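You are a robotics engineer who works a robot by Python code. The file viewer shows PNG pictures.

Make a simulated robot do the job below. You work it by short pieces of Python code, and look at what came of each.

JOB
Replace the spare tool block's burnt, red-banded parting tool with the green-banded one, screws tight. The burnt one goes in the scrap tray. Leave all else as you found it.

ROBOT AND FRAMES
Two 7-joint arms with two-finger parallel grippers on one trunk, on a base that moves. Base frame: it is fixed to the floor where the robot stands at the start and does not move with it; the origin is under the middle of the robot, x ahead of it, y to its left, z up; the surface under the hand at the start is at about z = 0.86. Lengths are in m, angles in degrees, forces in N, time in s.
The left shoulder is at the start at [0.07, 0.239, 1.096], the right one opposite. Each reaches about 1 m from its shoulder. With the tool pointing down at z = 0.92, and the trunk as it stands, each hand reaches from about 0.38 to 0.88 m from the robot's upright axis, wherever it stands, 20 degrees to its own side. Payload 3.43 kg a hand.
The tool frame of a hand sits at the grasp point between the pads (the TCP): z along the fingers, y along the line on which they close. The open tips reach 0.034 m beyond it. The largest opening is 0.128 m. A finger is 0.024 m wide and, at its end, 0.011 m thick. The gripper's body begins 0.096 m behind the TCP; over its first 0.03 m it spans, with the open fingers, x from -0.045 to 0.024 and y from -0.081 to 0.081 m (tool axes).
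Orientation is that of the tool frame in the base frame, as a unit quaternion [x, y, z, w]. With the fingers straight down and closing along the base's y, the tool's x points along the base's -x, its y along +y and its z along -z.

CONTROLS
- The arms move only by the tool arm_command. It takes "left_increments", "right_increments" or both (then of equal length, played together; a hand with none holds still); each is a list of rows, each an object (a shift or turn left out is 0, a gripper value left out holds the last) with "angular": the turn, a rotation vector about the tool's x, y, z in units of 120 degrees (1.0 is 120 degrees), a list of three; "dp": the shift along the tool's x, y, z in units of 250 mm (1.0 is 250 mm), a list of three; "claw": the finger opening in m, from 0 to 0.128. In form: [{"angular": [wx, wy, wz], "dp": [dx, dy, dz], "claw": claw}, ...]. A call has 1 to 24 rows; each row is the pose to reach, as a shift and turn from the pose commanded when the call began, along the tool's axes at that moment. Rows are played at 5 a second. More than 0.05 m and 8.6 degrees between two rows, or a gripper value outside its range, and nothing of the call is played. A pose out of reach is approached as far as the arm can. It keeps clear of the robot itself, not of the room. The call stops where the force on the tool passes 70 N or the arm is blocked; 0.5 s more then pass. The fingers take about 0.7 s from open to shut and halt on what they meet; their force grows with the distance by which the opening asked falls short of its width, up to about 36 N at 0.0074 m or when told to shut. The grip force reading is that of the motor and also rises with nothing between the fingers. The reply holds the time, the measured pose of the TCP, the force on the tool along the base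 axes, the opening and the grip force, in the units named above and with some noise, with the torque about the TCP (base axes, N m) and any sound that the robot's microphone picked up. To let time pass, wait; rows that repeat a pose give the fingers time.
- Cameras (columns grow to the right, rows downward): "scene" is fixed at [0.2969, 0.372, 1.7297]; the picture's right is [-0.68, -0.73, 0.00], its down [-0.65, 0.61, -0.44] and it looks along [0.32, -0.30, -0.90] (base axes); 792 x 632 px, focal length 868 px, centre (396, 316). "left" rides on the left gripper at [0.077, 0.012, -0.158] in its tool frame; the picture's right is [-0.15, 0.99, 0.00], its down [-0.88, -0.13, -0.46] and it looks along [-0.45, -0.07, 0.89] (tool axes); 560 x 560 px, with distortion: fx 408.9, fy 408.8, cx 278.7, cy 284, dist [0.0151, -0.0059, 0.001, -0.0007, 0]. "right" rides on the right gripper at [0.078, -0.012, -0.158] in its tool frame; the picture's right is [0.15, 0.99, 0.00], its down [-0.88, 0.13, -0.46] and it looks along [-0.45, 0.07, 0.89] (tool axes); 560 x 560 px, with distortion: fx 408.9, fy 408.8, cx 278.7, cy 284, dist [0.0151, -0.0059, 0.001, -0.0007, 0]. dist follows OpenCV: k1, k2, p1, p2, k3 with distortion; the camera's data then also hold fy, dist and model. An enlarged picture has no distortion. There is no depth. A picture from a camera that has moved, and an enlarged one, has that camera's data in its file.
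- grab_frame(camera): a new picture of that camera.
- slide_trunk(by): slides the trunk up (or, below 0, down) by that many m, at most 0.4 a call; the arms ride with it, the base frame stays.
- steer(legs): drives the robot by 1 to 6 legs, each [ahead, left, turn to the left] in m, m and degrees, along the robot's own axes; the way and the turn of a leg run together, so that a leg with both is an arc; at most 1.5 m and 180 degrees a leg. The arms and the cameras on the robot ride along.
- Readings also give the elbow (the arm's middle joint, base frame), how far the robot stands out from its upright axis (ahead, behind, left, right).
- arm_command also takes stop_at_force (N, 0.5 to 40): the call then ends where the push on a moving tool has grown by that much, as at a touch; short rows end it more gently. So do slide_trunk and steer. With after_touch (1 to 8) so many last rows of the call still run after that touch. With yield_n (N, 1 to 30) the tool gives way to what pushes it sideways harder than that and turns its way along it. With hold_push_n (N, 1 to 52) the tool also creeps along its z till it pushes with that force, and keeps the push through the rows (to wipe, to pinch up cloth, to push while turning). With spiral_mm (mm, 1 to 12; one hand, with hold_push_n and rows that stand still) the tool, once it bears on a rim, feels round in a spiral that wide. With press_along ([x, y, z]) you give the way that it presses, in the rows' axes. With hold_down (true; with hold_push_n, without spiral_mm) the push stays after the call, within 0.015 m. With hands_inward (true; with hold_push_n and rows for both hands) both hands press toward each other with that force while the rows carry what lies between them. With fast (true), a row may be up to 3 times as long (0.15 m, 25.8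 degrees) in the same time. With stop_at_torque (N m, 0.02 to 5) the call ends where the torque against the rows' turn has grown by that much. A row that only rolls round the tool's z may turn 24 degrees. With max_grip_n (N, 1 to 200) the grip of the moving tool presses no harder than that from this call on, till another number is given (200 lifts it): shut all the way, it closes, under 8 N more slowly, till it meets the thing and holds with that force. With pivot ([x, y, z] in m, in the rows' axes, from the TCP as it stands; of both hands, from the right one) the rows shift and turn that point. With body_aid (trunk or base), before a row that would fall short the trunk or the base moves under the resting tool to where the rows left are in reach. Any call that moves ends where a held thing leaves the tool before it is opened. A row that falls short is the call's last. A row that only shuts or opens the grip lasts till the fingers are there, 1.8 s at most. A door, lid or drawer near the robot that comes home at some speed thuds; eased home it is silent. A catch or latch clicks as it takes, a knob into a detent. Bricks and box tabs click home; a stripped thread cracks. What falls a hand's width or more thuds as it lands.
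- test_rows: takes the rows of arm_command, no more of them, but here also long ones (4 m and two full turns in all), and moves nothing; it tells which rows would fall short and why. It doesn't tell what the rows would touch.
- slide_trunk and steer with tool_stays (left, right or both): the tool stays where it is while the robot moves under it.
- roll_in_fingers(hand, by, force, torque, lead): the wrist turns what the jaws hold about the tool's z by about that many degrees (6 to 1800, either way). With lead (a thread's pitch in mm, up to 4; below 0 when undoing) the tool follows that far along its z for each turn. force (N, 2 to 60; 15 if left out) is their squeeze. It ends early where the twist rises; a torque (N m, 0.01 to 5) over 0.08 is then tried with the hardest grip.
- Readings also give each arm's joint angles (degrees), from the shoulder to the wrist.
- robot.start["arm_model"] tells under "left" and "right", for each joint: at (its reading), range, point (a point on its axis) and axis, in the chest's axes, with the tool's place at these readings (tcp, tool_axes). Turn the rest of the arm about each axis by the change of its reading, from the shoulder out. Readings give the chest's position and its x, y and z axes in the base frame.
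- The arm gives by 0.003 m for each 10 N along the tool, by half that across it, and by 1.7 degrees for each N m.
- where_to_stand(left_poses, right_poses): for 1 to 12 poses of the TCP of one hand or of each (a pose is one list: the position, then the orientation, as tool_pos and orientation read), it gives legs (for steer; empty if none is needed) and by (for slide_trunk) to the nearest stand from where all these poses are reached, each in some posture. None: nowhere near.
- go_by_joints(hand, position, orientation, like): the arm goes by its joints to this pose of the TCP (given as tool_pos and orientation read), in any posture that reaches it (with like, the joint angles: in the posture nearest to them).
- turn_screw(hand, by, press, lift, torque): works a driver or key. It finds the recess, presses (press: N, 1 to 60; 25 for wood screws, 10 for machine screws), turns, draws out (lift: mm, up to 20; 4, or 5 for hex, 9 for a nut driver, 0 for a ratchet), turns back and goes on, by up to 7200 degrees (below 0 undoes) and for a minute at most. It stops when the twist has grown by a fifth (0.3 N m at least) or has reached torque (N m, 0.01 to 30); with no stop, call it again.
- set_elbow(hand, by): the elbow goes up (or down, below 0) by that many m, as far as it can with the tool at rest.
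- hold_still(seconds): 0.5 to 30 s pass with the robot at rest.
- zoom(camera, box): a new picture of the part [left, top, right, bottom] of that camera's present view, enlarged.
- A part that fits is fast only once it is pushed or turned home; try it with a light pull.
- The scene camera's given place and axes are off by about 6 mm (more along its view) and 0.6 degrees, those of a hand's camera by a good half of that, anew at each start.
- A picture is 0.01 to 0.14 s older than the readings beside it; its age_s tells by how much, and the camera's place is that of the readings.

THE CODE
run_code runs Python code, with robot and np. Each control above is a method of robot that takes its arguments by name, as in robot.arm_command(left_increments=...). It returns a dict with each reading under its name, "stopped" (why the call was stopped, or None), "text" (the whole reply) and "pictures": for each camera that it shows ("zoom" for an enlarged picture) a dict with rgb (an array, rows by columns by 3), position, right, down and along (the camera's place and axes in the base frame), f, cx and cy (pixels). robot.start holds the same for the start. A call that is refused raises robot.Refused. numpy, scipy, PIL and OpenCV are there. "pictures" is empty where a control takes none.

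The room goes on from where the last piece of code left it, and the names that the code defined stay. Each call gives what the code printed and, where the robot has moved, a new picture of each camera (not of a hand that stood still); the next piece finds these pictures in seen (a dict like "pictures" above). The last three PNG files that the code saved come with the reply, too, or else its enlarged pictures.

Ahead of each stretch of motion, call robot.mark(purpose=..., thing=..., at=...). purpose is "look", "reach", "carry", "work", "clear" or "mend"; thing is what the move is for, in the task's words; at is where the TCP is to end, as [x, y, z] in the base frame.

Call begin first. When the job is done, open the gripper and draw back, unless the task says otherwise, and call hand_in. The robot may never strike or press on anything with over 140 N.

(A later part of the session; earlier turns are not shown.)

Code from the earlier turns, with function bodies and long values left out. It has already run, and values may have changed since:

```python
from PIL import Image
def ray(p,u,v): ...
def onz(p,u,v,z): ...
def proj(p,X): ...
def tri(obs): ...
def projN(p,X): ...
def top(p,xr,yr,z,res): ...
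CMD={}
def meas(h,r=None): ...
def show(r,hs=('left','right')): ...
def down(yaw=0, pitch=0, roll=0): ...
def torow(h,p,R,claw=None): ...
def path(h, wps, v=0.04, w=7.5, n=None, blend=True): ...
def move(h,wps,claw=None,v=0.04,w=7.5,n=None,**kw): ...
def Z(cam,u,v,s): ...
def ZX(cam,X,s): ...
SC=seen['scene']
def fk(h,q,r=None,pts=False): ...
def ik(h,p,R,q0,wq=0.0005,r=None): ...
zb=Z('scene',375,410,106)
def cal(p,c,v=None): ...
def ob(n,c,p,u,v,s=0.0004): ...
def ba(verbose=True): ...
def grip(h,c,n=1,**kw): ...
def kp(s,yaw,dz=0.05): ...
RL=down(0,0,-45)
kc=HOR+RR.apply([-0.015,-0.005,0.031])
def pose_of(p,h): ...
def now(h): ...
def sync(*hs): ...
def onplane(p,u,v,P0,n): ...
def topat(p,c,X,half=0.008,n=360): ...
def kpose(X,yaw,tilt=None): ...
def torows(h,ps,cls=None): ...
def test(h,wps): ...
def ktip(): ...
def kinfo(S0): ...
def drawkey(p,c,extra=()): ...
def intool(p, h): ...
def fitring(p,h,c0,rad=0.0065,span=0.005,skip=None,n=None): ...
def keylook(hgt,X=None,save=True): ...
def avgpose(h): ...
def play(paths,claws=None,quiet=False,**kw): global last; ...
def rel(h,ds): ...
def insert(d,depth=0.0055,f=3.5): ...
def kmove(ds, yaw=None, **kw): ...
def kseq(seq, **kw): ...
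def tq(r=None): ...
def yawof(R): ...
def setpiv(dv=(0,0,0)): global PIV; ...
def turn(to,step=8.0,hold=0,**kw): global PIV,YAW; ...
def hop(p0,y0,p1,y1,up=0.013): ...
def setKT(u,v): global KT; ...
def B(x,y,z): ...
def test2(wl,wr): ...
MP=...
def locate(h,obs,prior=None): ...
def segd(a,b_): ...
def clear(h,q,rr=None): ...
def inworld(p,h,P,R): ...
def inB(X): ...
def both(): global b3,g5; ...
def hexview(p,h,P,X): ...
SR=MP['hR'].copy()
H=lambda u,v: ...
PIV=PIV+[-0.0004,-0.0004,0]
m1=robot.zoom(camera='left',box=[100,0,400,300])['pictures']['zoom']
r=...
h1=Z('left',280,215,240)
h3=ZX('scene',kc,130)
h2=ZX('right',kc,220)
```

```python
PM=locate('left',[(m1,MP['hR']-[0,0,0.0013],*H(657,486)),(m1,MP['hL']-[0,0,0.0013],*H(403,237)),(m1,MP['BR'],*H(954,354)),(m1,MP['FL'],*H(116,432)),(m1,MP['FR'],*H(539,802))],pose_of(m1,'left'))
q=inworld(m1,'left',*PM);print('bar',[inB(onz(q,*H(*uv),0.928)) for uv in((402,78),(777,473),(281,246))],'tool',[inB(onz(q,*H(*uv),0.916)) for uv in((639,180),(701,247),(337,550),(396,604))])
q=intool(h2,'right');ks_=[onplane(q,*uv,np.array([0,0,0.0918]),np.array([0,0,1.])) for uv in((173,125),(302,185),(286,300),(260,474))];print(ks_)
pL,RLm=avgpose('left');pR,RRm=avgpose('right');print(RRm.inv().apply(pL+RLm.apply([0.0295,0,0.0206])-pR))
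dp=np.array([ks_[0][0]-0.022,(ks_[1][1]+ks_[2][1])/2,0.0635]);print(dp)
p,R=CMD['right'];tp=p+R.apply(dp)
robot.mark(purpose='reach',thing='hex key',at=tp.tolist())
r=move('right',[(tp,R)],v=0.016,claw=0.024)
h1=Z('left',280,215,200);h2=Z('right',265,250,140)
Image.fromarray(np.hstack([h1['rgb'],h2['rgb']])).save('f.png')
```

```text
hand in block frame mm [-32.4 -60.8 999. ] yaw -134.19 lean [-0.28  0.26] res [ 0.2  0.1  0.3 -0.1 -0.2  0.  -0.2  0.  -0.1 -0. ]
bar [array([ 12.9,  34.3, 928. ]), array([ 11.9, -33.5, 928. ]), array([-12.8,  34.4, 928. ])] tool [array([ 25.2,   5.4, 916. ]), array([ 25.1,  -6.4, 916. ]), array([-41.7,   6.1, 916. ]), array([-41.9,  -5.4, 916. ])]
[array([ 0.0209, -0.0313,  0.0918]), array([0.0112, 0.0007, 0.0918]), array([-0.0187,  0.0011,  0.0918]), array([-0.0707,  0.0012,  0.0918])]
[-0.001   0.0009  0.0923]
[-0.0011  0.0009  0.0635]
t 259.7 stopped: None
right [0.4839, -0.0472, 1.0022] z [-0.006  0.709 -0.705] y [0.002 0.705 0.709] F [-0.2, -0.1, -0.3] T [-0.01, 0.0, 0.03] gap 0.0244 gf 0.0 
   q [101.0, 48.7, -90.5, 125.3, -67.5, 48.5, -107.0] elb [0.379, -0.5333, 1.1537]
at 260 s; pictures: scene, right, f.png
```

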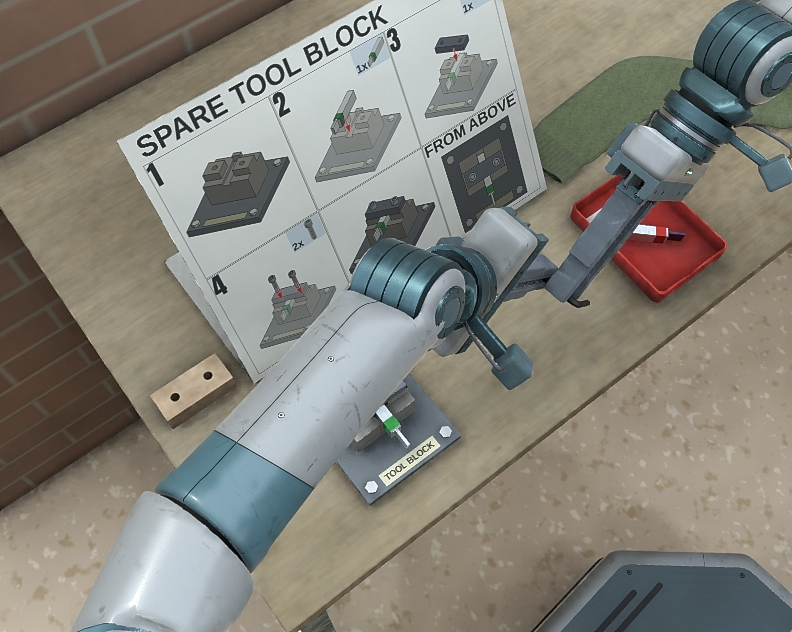

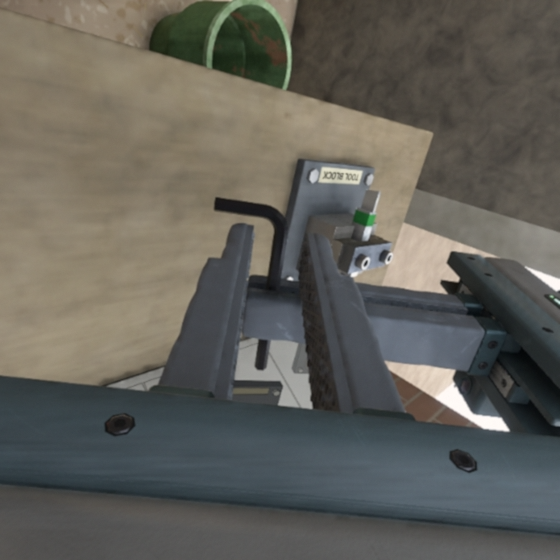

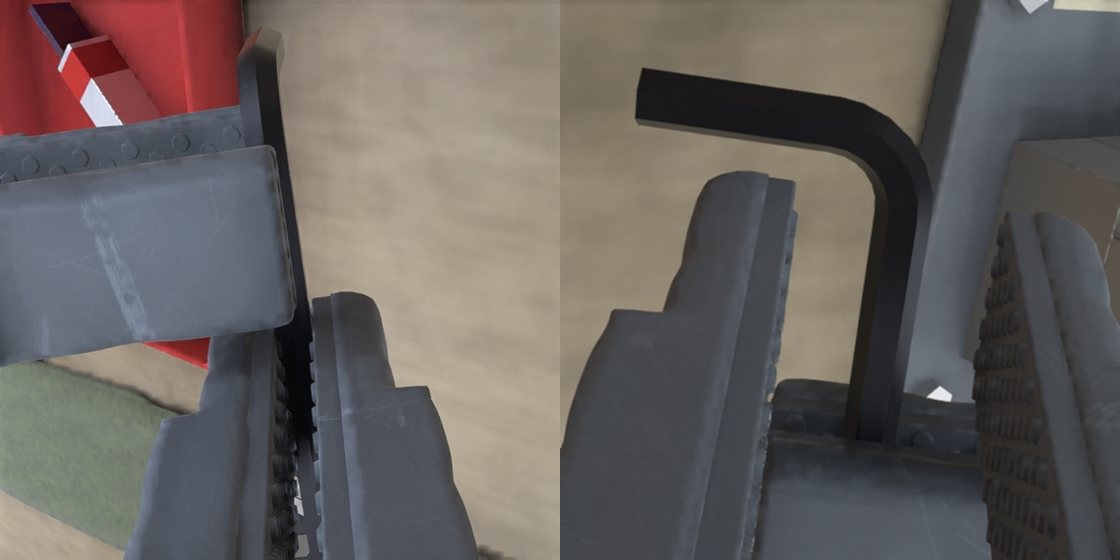

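```python
q=intool(h1,'left');ft=[onplane(q,*uv,np.array([0,0,0.0206-0.0135]),np.array([0,0,1.])) for uv in((276,150),(297,315))];kk=onplane(q,276,170,np.array([0,0,0.0206]),np.array([0,0,1.]));print(ft,onplane(q,289,170,np.array([0,0,0.0206]),np.array([0,0,1.])))
dz=0.0058-(ft[0][1]+ft[1][1])/2;print(dz)
r=play({'right':rel('right',[[0,0,dz*0.5],[0,0,dz],[0,0,dz]])},{'right':0.016})
h1=Z('left',280,215,200)
```

```text
[array([0.0429, 0.0013, 0.0071]), array([0.0182, 0.001 , 0.0071])] [0.0369 0.0024 0.0206]
0.004652990859822532
t 260.8 stopped: None
right [0.4863, -0.0424, 0.9966] z [-0.007  0.707 -0.707] y [0.005 0.707 0.707] F [-0.4, -0.1, -0.8] T [-0.03, -0.01, -0.04] gap 0.0164 gf 0.1 
   q [100.4, 48.0, -90.8, 125.1, -68.5, 47.9, -106.6] elb [0.3801, -0.531, 1.1493]
at 261 s; pictures: scene, right, 561_zoom.png
```

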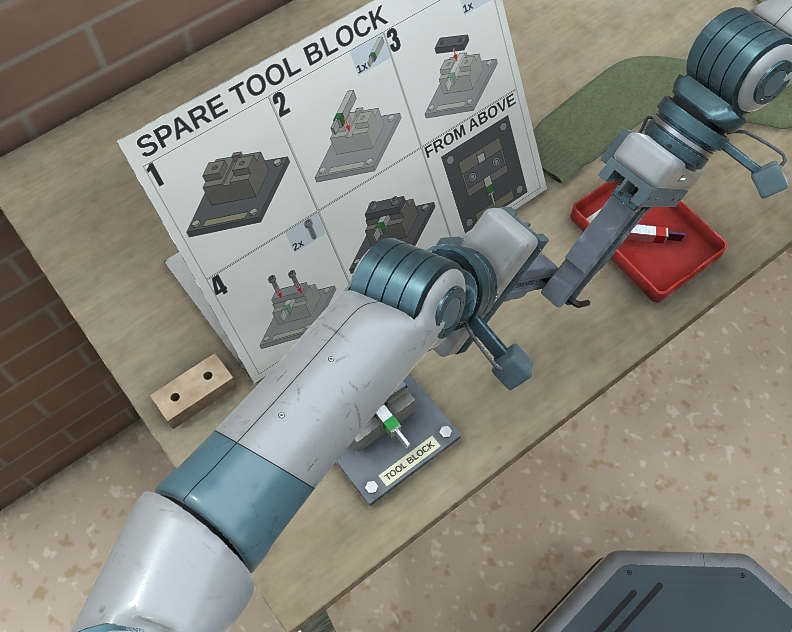

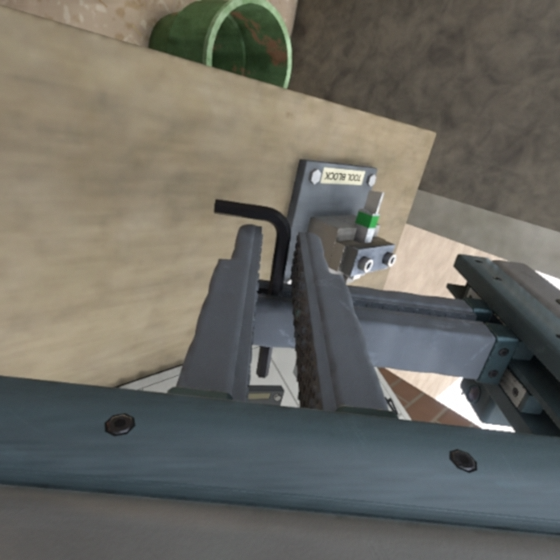

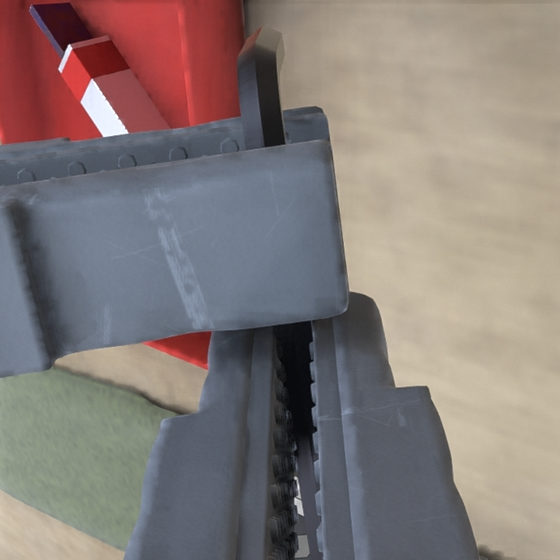

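```python
r=play({'right':rel('right',[[0,0,-0.0015]]*3)},{'right':[0.016,0.016,0.0]},max_grip_n=16)
if 0.004<r['right_finger_gap']<0.009:
    p,R=CMD['left']
    robot.mark(purpose='clear',thing='hex key',at=[0.46,0.40,1.12])
    r=play({'left':[(p,R)]+path('left',[(p-R.apply([0,0,0.05]),R)],v=0.02)},{'left':0.028})
    show(r,['right'])
h1=Z('left',280,215,200);h2=Z('right',265,250,140)
Image.fromarray(np.hstack([h1['rgb'],h2['rgb']])).save('f.png')
```

```text
t 261.9 stopped: None
right [0.4866, -0.0439, 0.9984] z [-0.005  0.707 -0.707] y [-0.002  0.707  0.707] F [-1.2, 0.5, 1.7] T [0.06, -0.05, 0.04] gap 0.0064 gf 14.3 
   q [100.6, 48.0, -90.6, 125.1, -68.4, 48.2, -106.7] elb [0.381, -0.5303, 1.1533]
t 263.6 stopped: None
left [0.5139, 0.0281, 1.0316] z [-0.    -0.707 -0.707] y [-0.004  0.707 -0.707] F [0.1, 0.0, 0.2] T [0.02, 0.0, -0.03] gap 0.028 gf 0.1 
   q [111.7, 41.9, -100.9, 117.7, 123.2, -43.6, 65.2] elb [0.3819, 0.5063, 1.2172]
t 263.6 stopped: None
right [0.4863, -0.0441, 0.9986] z [ 0.     0.705 -0.709] y [0.    0.709 0.705] F [-0.3, 0.0, -1.7] T [0.01, 0.01, 0.0] gap 0.0064 gf 14.4 
   q [100.7, 48.1, -90.7, 125.2, -68.5, 48.3, -106.5] elb [0.381, -0.5303, 1.1533]
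at 264 s; pictures: scene, right, left, f.png
```

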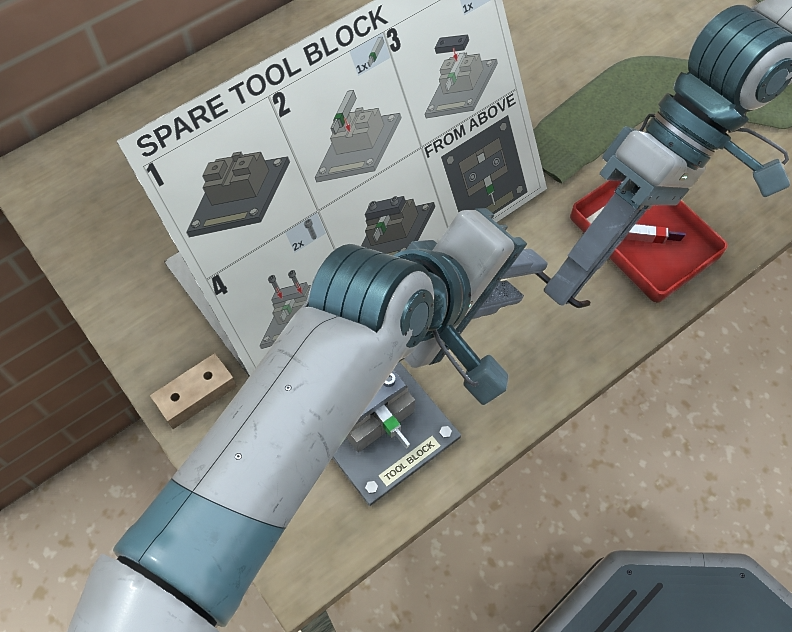

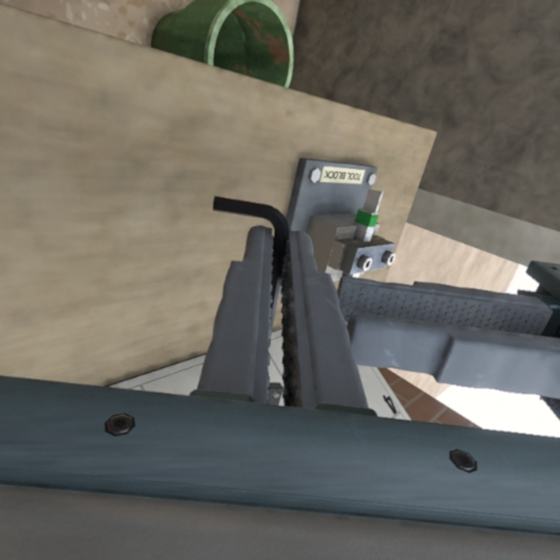

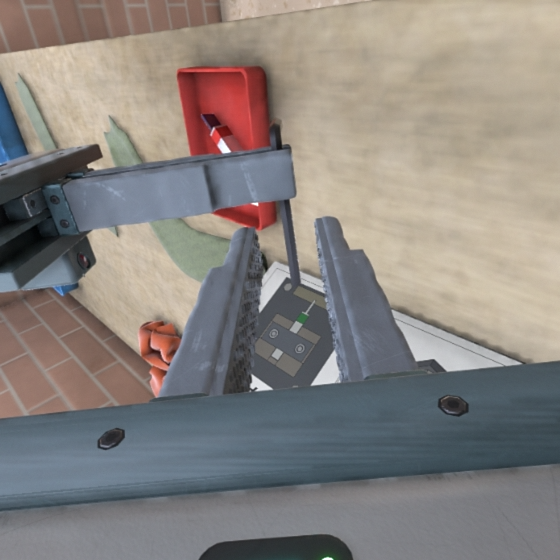

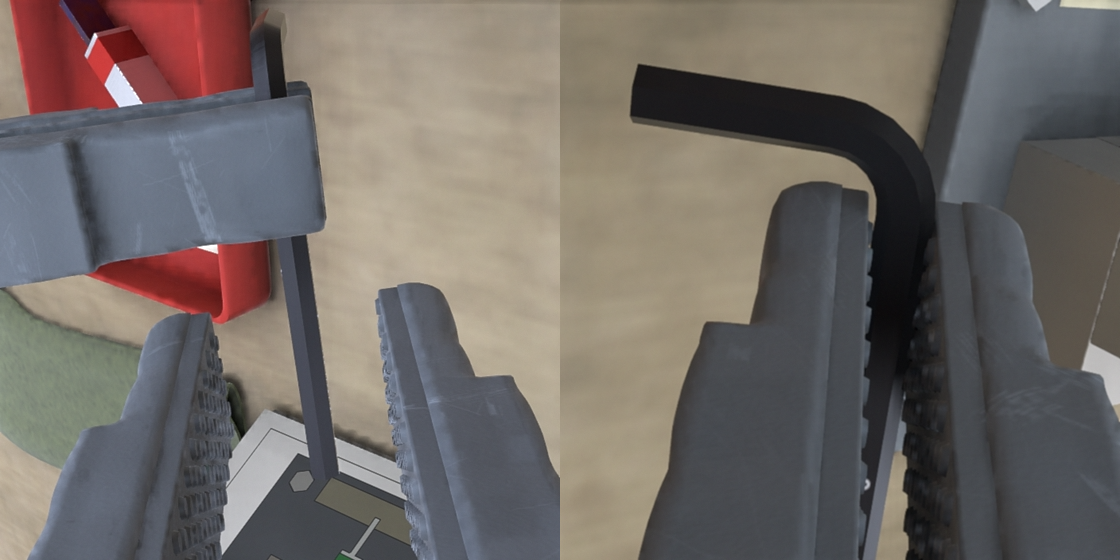

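```python
KB=np.array([0.8085,-0.342,0.8955]);RKB=down(-89.7)
wr=[([0.52,-0.30,1.0],down(-40,0,20)),([0.76,-0.355,0.97],down(-85)),(KB+[0,0,0.04],RKB),(KB+[0,0,0.010],RKB)]
wl=[([0.48,0.45,1.11],down(0,0,-15))]
pr=path('right',wr,v=0.03,w=6.5);pl=path('left',wl,n=len(pr));print(len(pr))
robot.mark(purpose='carry',thing='hex key back to its place',at=KB.tolist())
if test2(pl[1::2],pr[1::2]):
    r=play({'right':pr,'left':pl},{'left':[0.028]*5+[0.128]*(len(pl)-5)})
    if not r['stopped']:
        r=move('right',[(KB-[0,0,0.002],RKB)],v=0.002,stop_at_force=2.5)
z=Z('scene',540,53,106)
```

```text
21
every row is in reach
t 269.1 stopped: None
right [0.8083, -0.3425, 0.9051] z [-0.006 -0.    -1.   ] y [ 1.     0.003 -0.006] F [0.2, -0.3, -0.7] T [0.02, 0.0, -0.02] gap 0.0064 gf 14.2 
   q [98.7, 25.5, -106.1, 39.0, -75.4, 88.5, -77.3] elb [0.4712, -0.3889, 1.1475]
left [0.4815, 0.4518, 1.1068] z [-0.004 -0.26  -0.966] y [-0.003  0.966 -0.26 ] F [0.1, 0.1, -1.0] T [-0.01, 0.0, 0.0] gap 0.1281 gf 0.1 
   q [129.8, 71.3, -101.8, 99.7, 120.9, -105.1, 34.7] elb [0.1967, 0.6378, 1.1947]
t 271.1 stopped: None
right [0.8077, -0.3431, 0.8939] z [-0.006 -0.    -1.   ] y [ 1.     0.003 -0.006] F [-1.0, -0.8, 2.0] T [-0.01, 0.0, 0.01] gap 0.0064 gf 14.2 
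   q [98.0, 26.0, -106.1, 40.3, -75.7, 87.5, -76.5] elb [0.4666, -0.3921, 1.1397]
at 271 s; pictures: scene, right, left, 571_zoom.png
```

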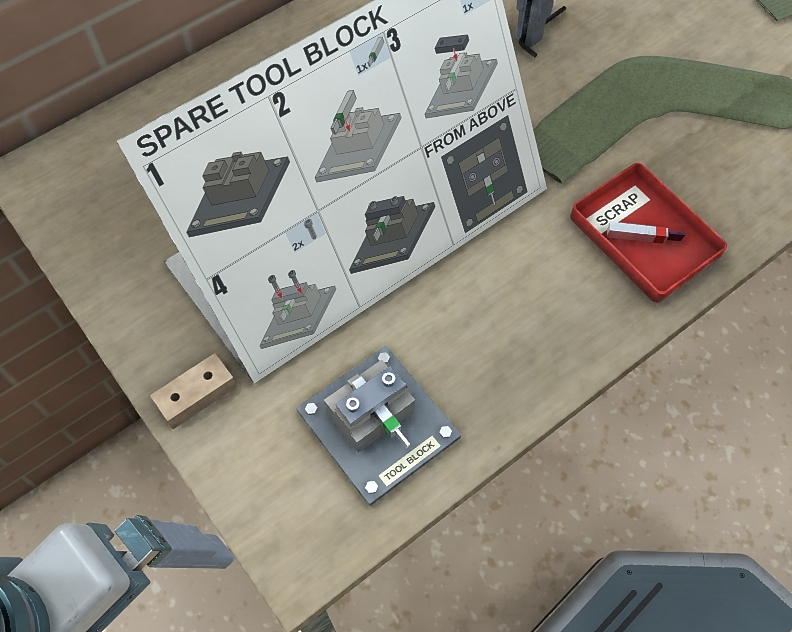

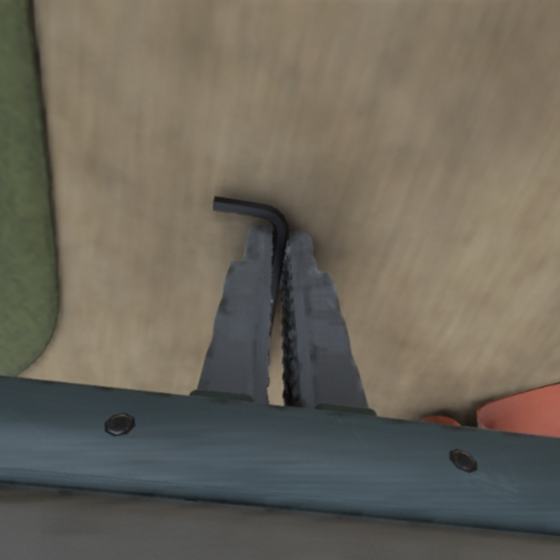

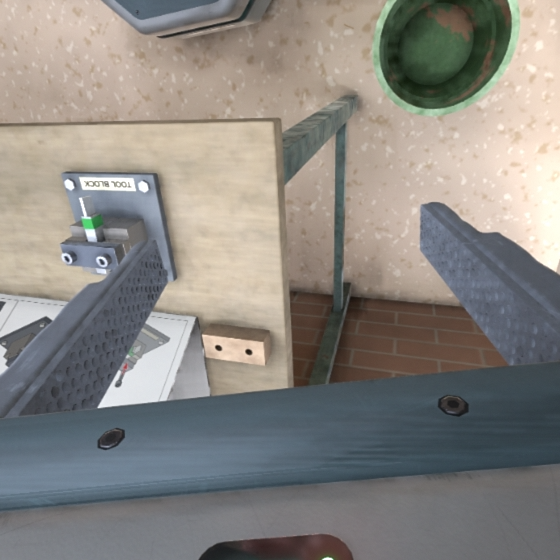

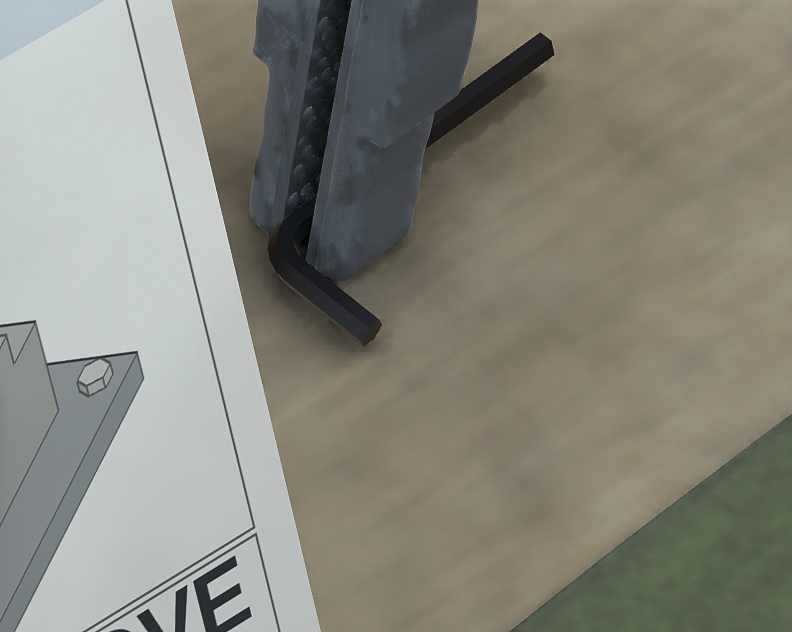

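```python
p,R=CMD['right']
robot.mark(purpose='clear',thing='hex key',at=[0.50,-0.38,1.11])
r=play({'right':[(p+[0,0,0.0006],R)]*2},{'right':0.026},quiet=True,max_grip_n=200)
pr=path('right',[(p+[-0.002,0,0.06],R),([0.50,-0.38,1.11],down(-60))],v=0.035)
r=play({'right':pr},{'right':[0.026]*3+[0.128]*(len(pr)-3)})
fin=robot.grab_frame(camera='scene')['pictures']['scene']
zf=Z('scene',375,410,106);zl9=Z('left',100,235,94)
Image.fromarray(np.hstack([zb['rgb'],zf['rgb']])).save('f.png')
Image.fromarray(np.hstack([SC['rgb'],fin['rgb']])).save('z1.png');Image.fromarray(zl9['rgb']).save('z2.png')
```

```text
t 275.8 stopped: None
right [0.5013, -0.381, 1.1088] z [-0.003  0.006 -1.   ] y [0.866 0.5   0.   ] F [-0.4, -0.8, -0.4] T [0.03, 0.01, 0.0] gap 0.1283 gf 0.1 
   q [129.3, 61.6, -101.8, 106.6, -65.1, 106.3, -72.6] elb [0.2567, -0.5967, 1.2348]
at 276 s; pictures: scene, right, f.png, z1.png, z2.png
```

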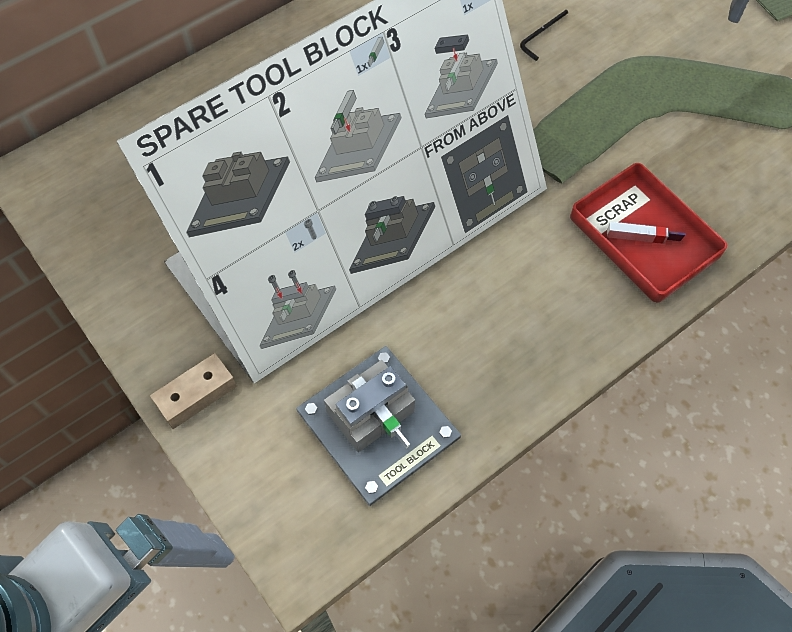

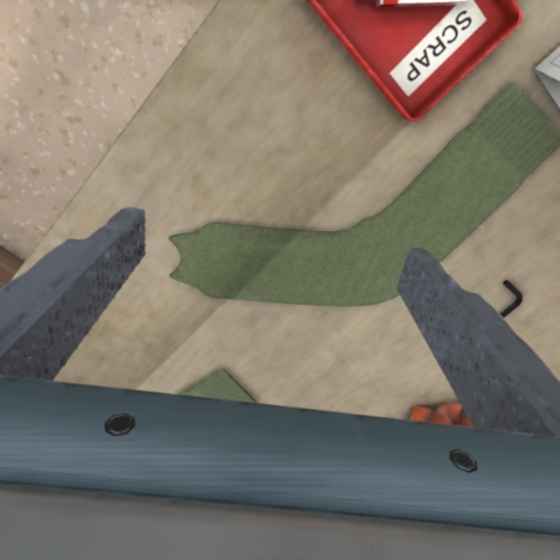

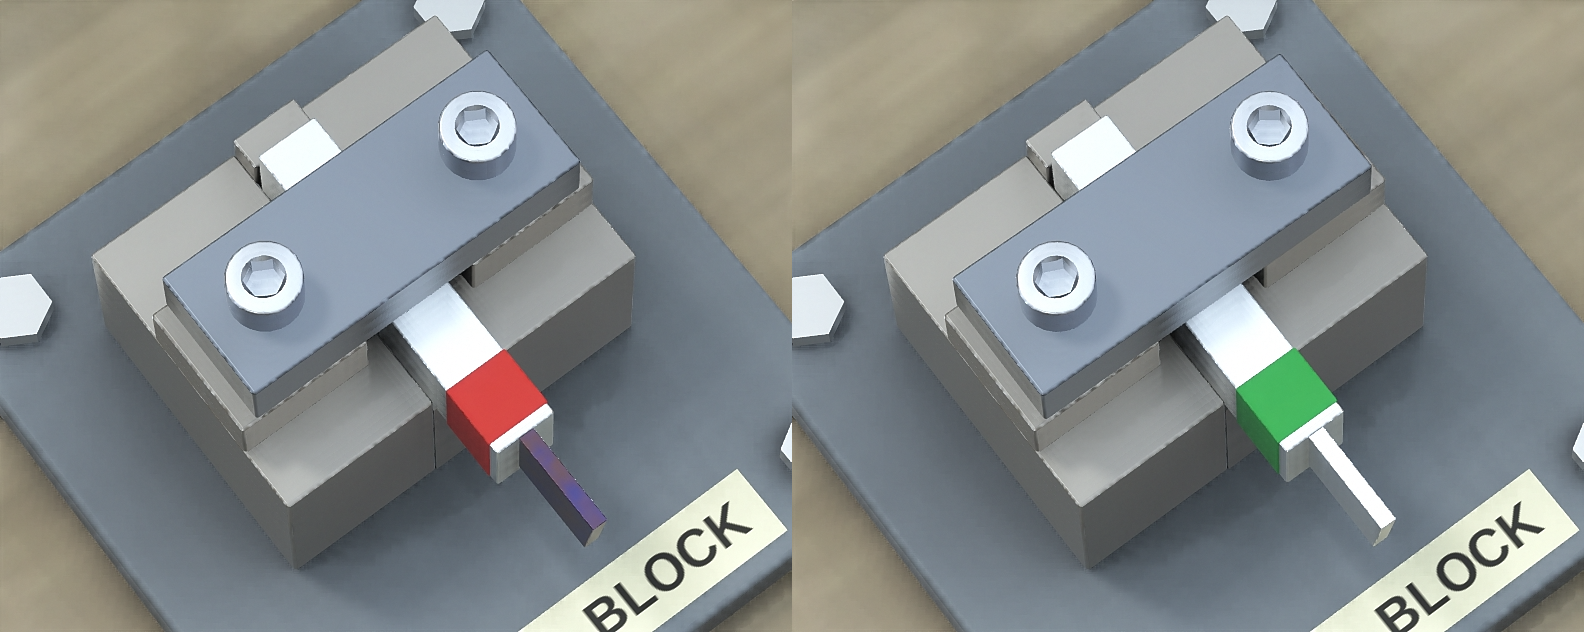

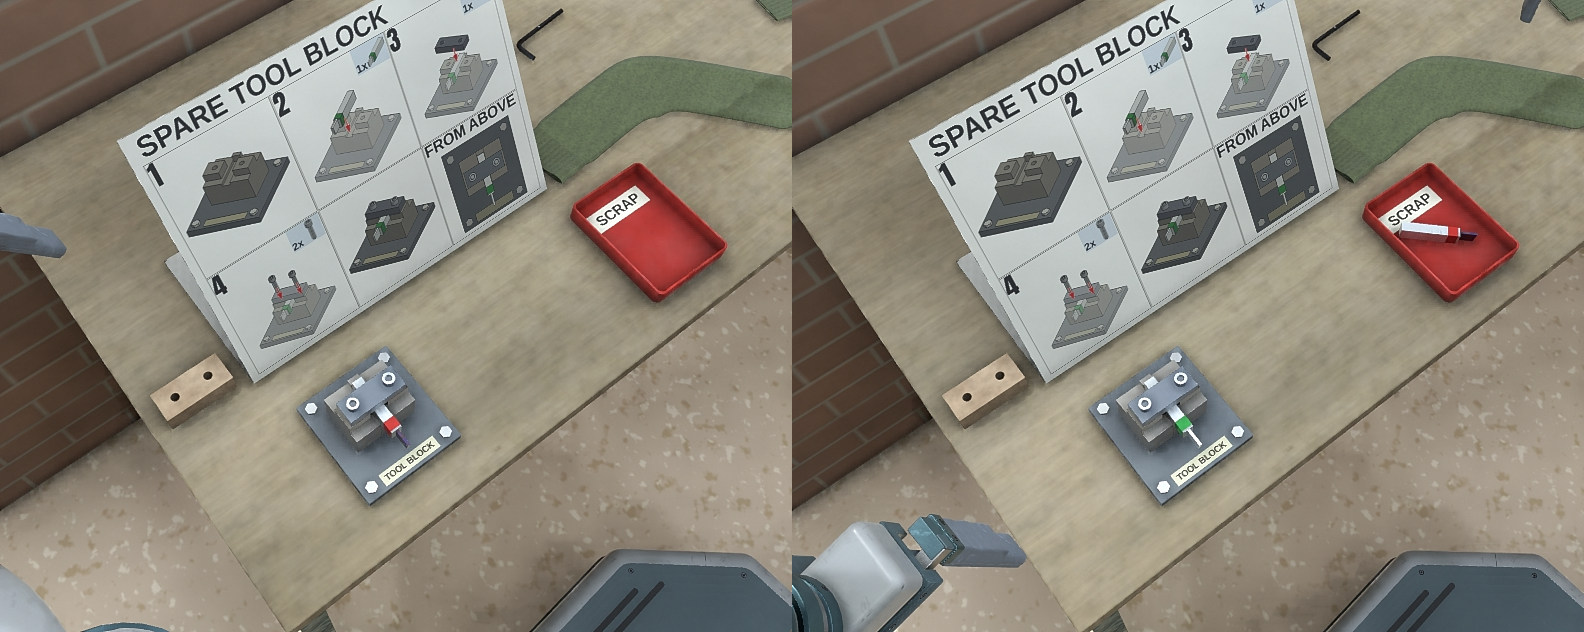

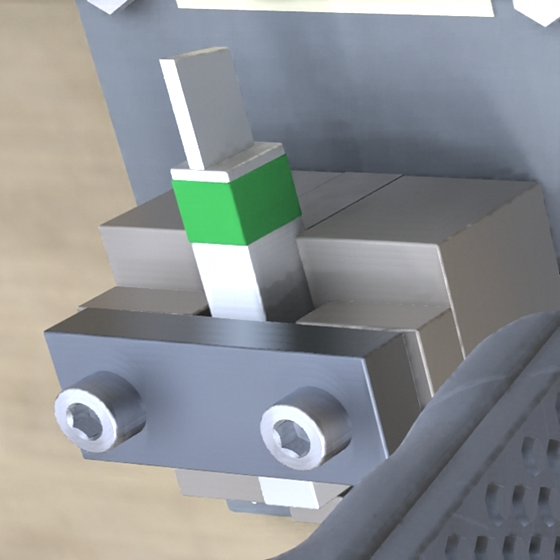

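Request:
hand_in()

```text
Handed in.
```

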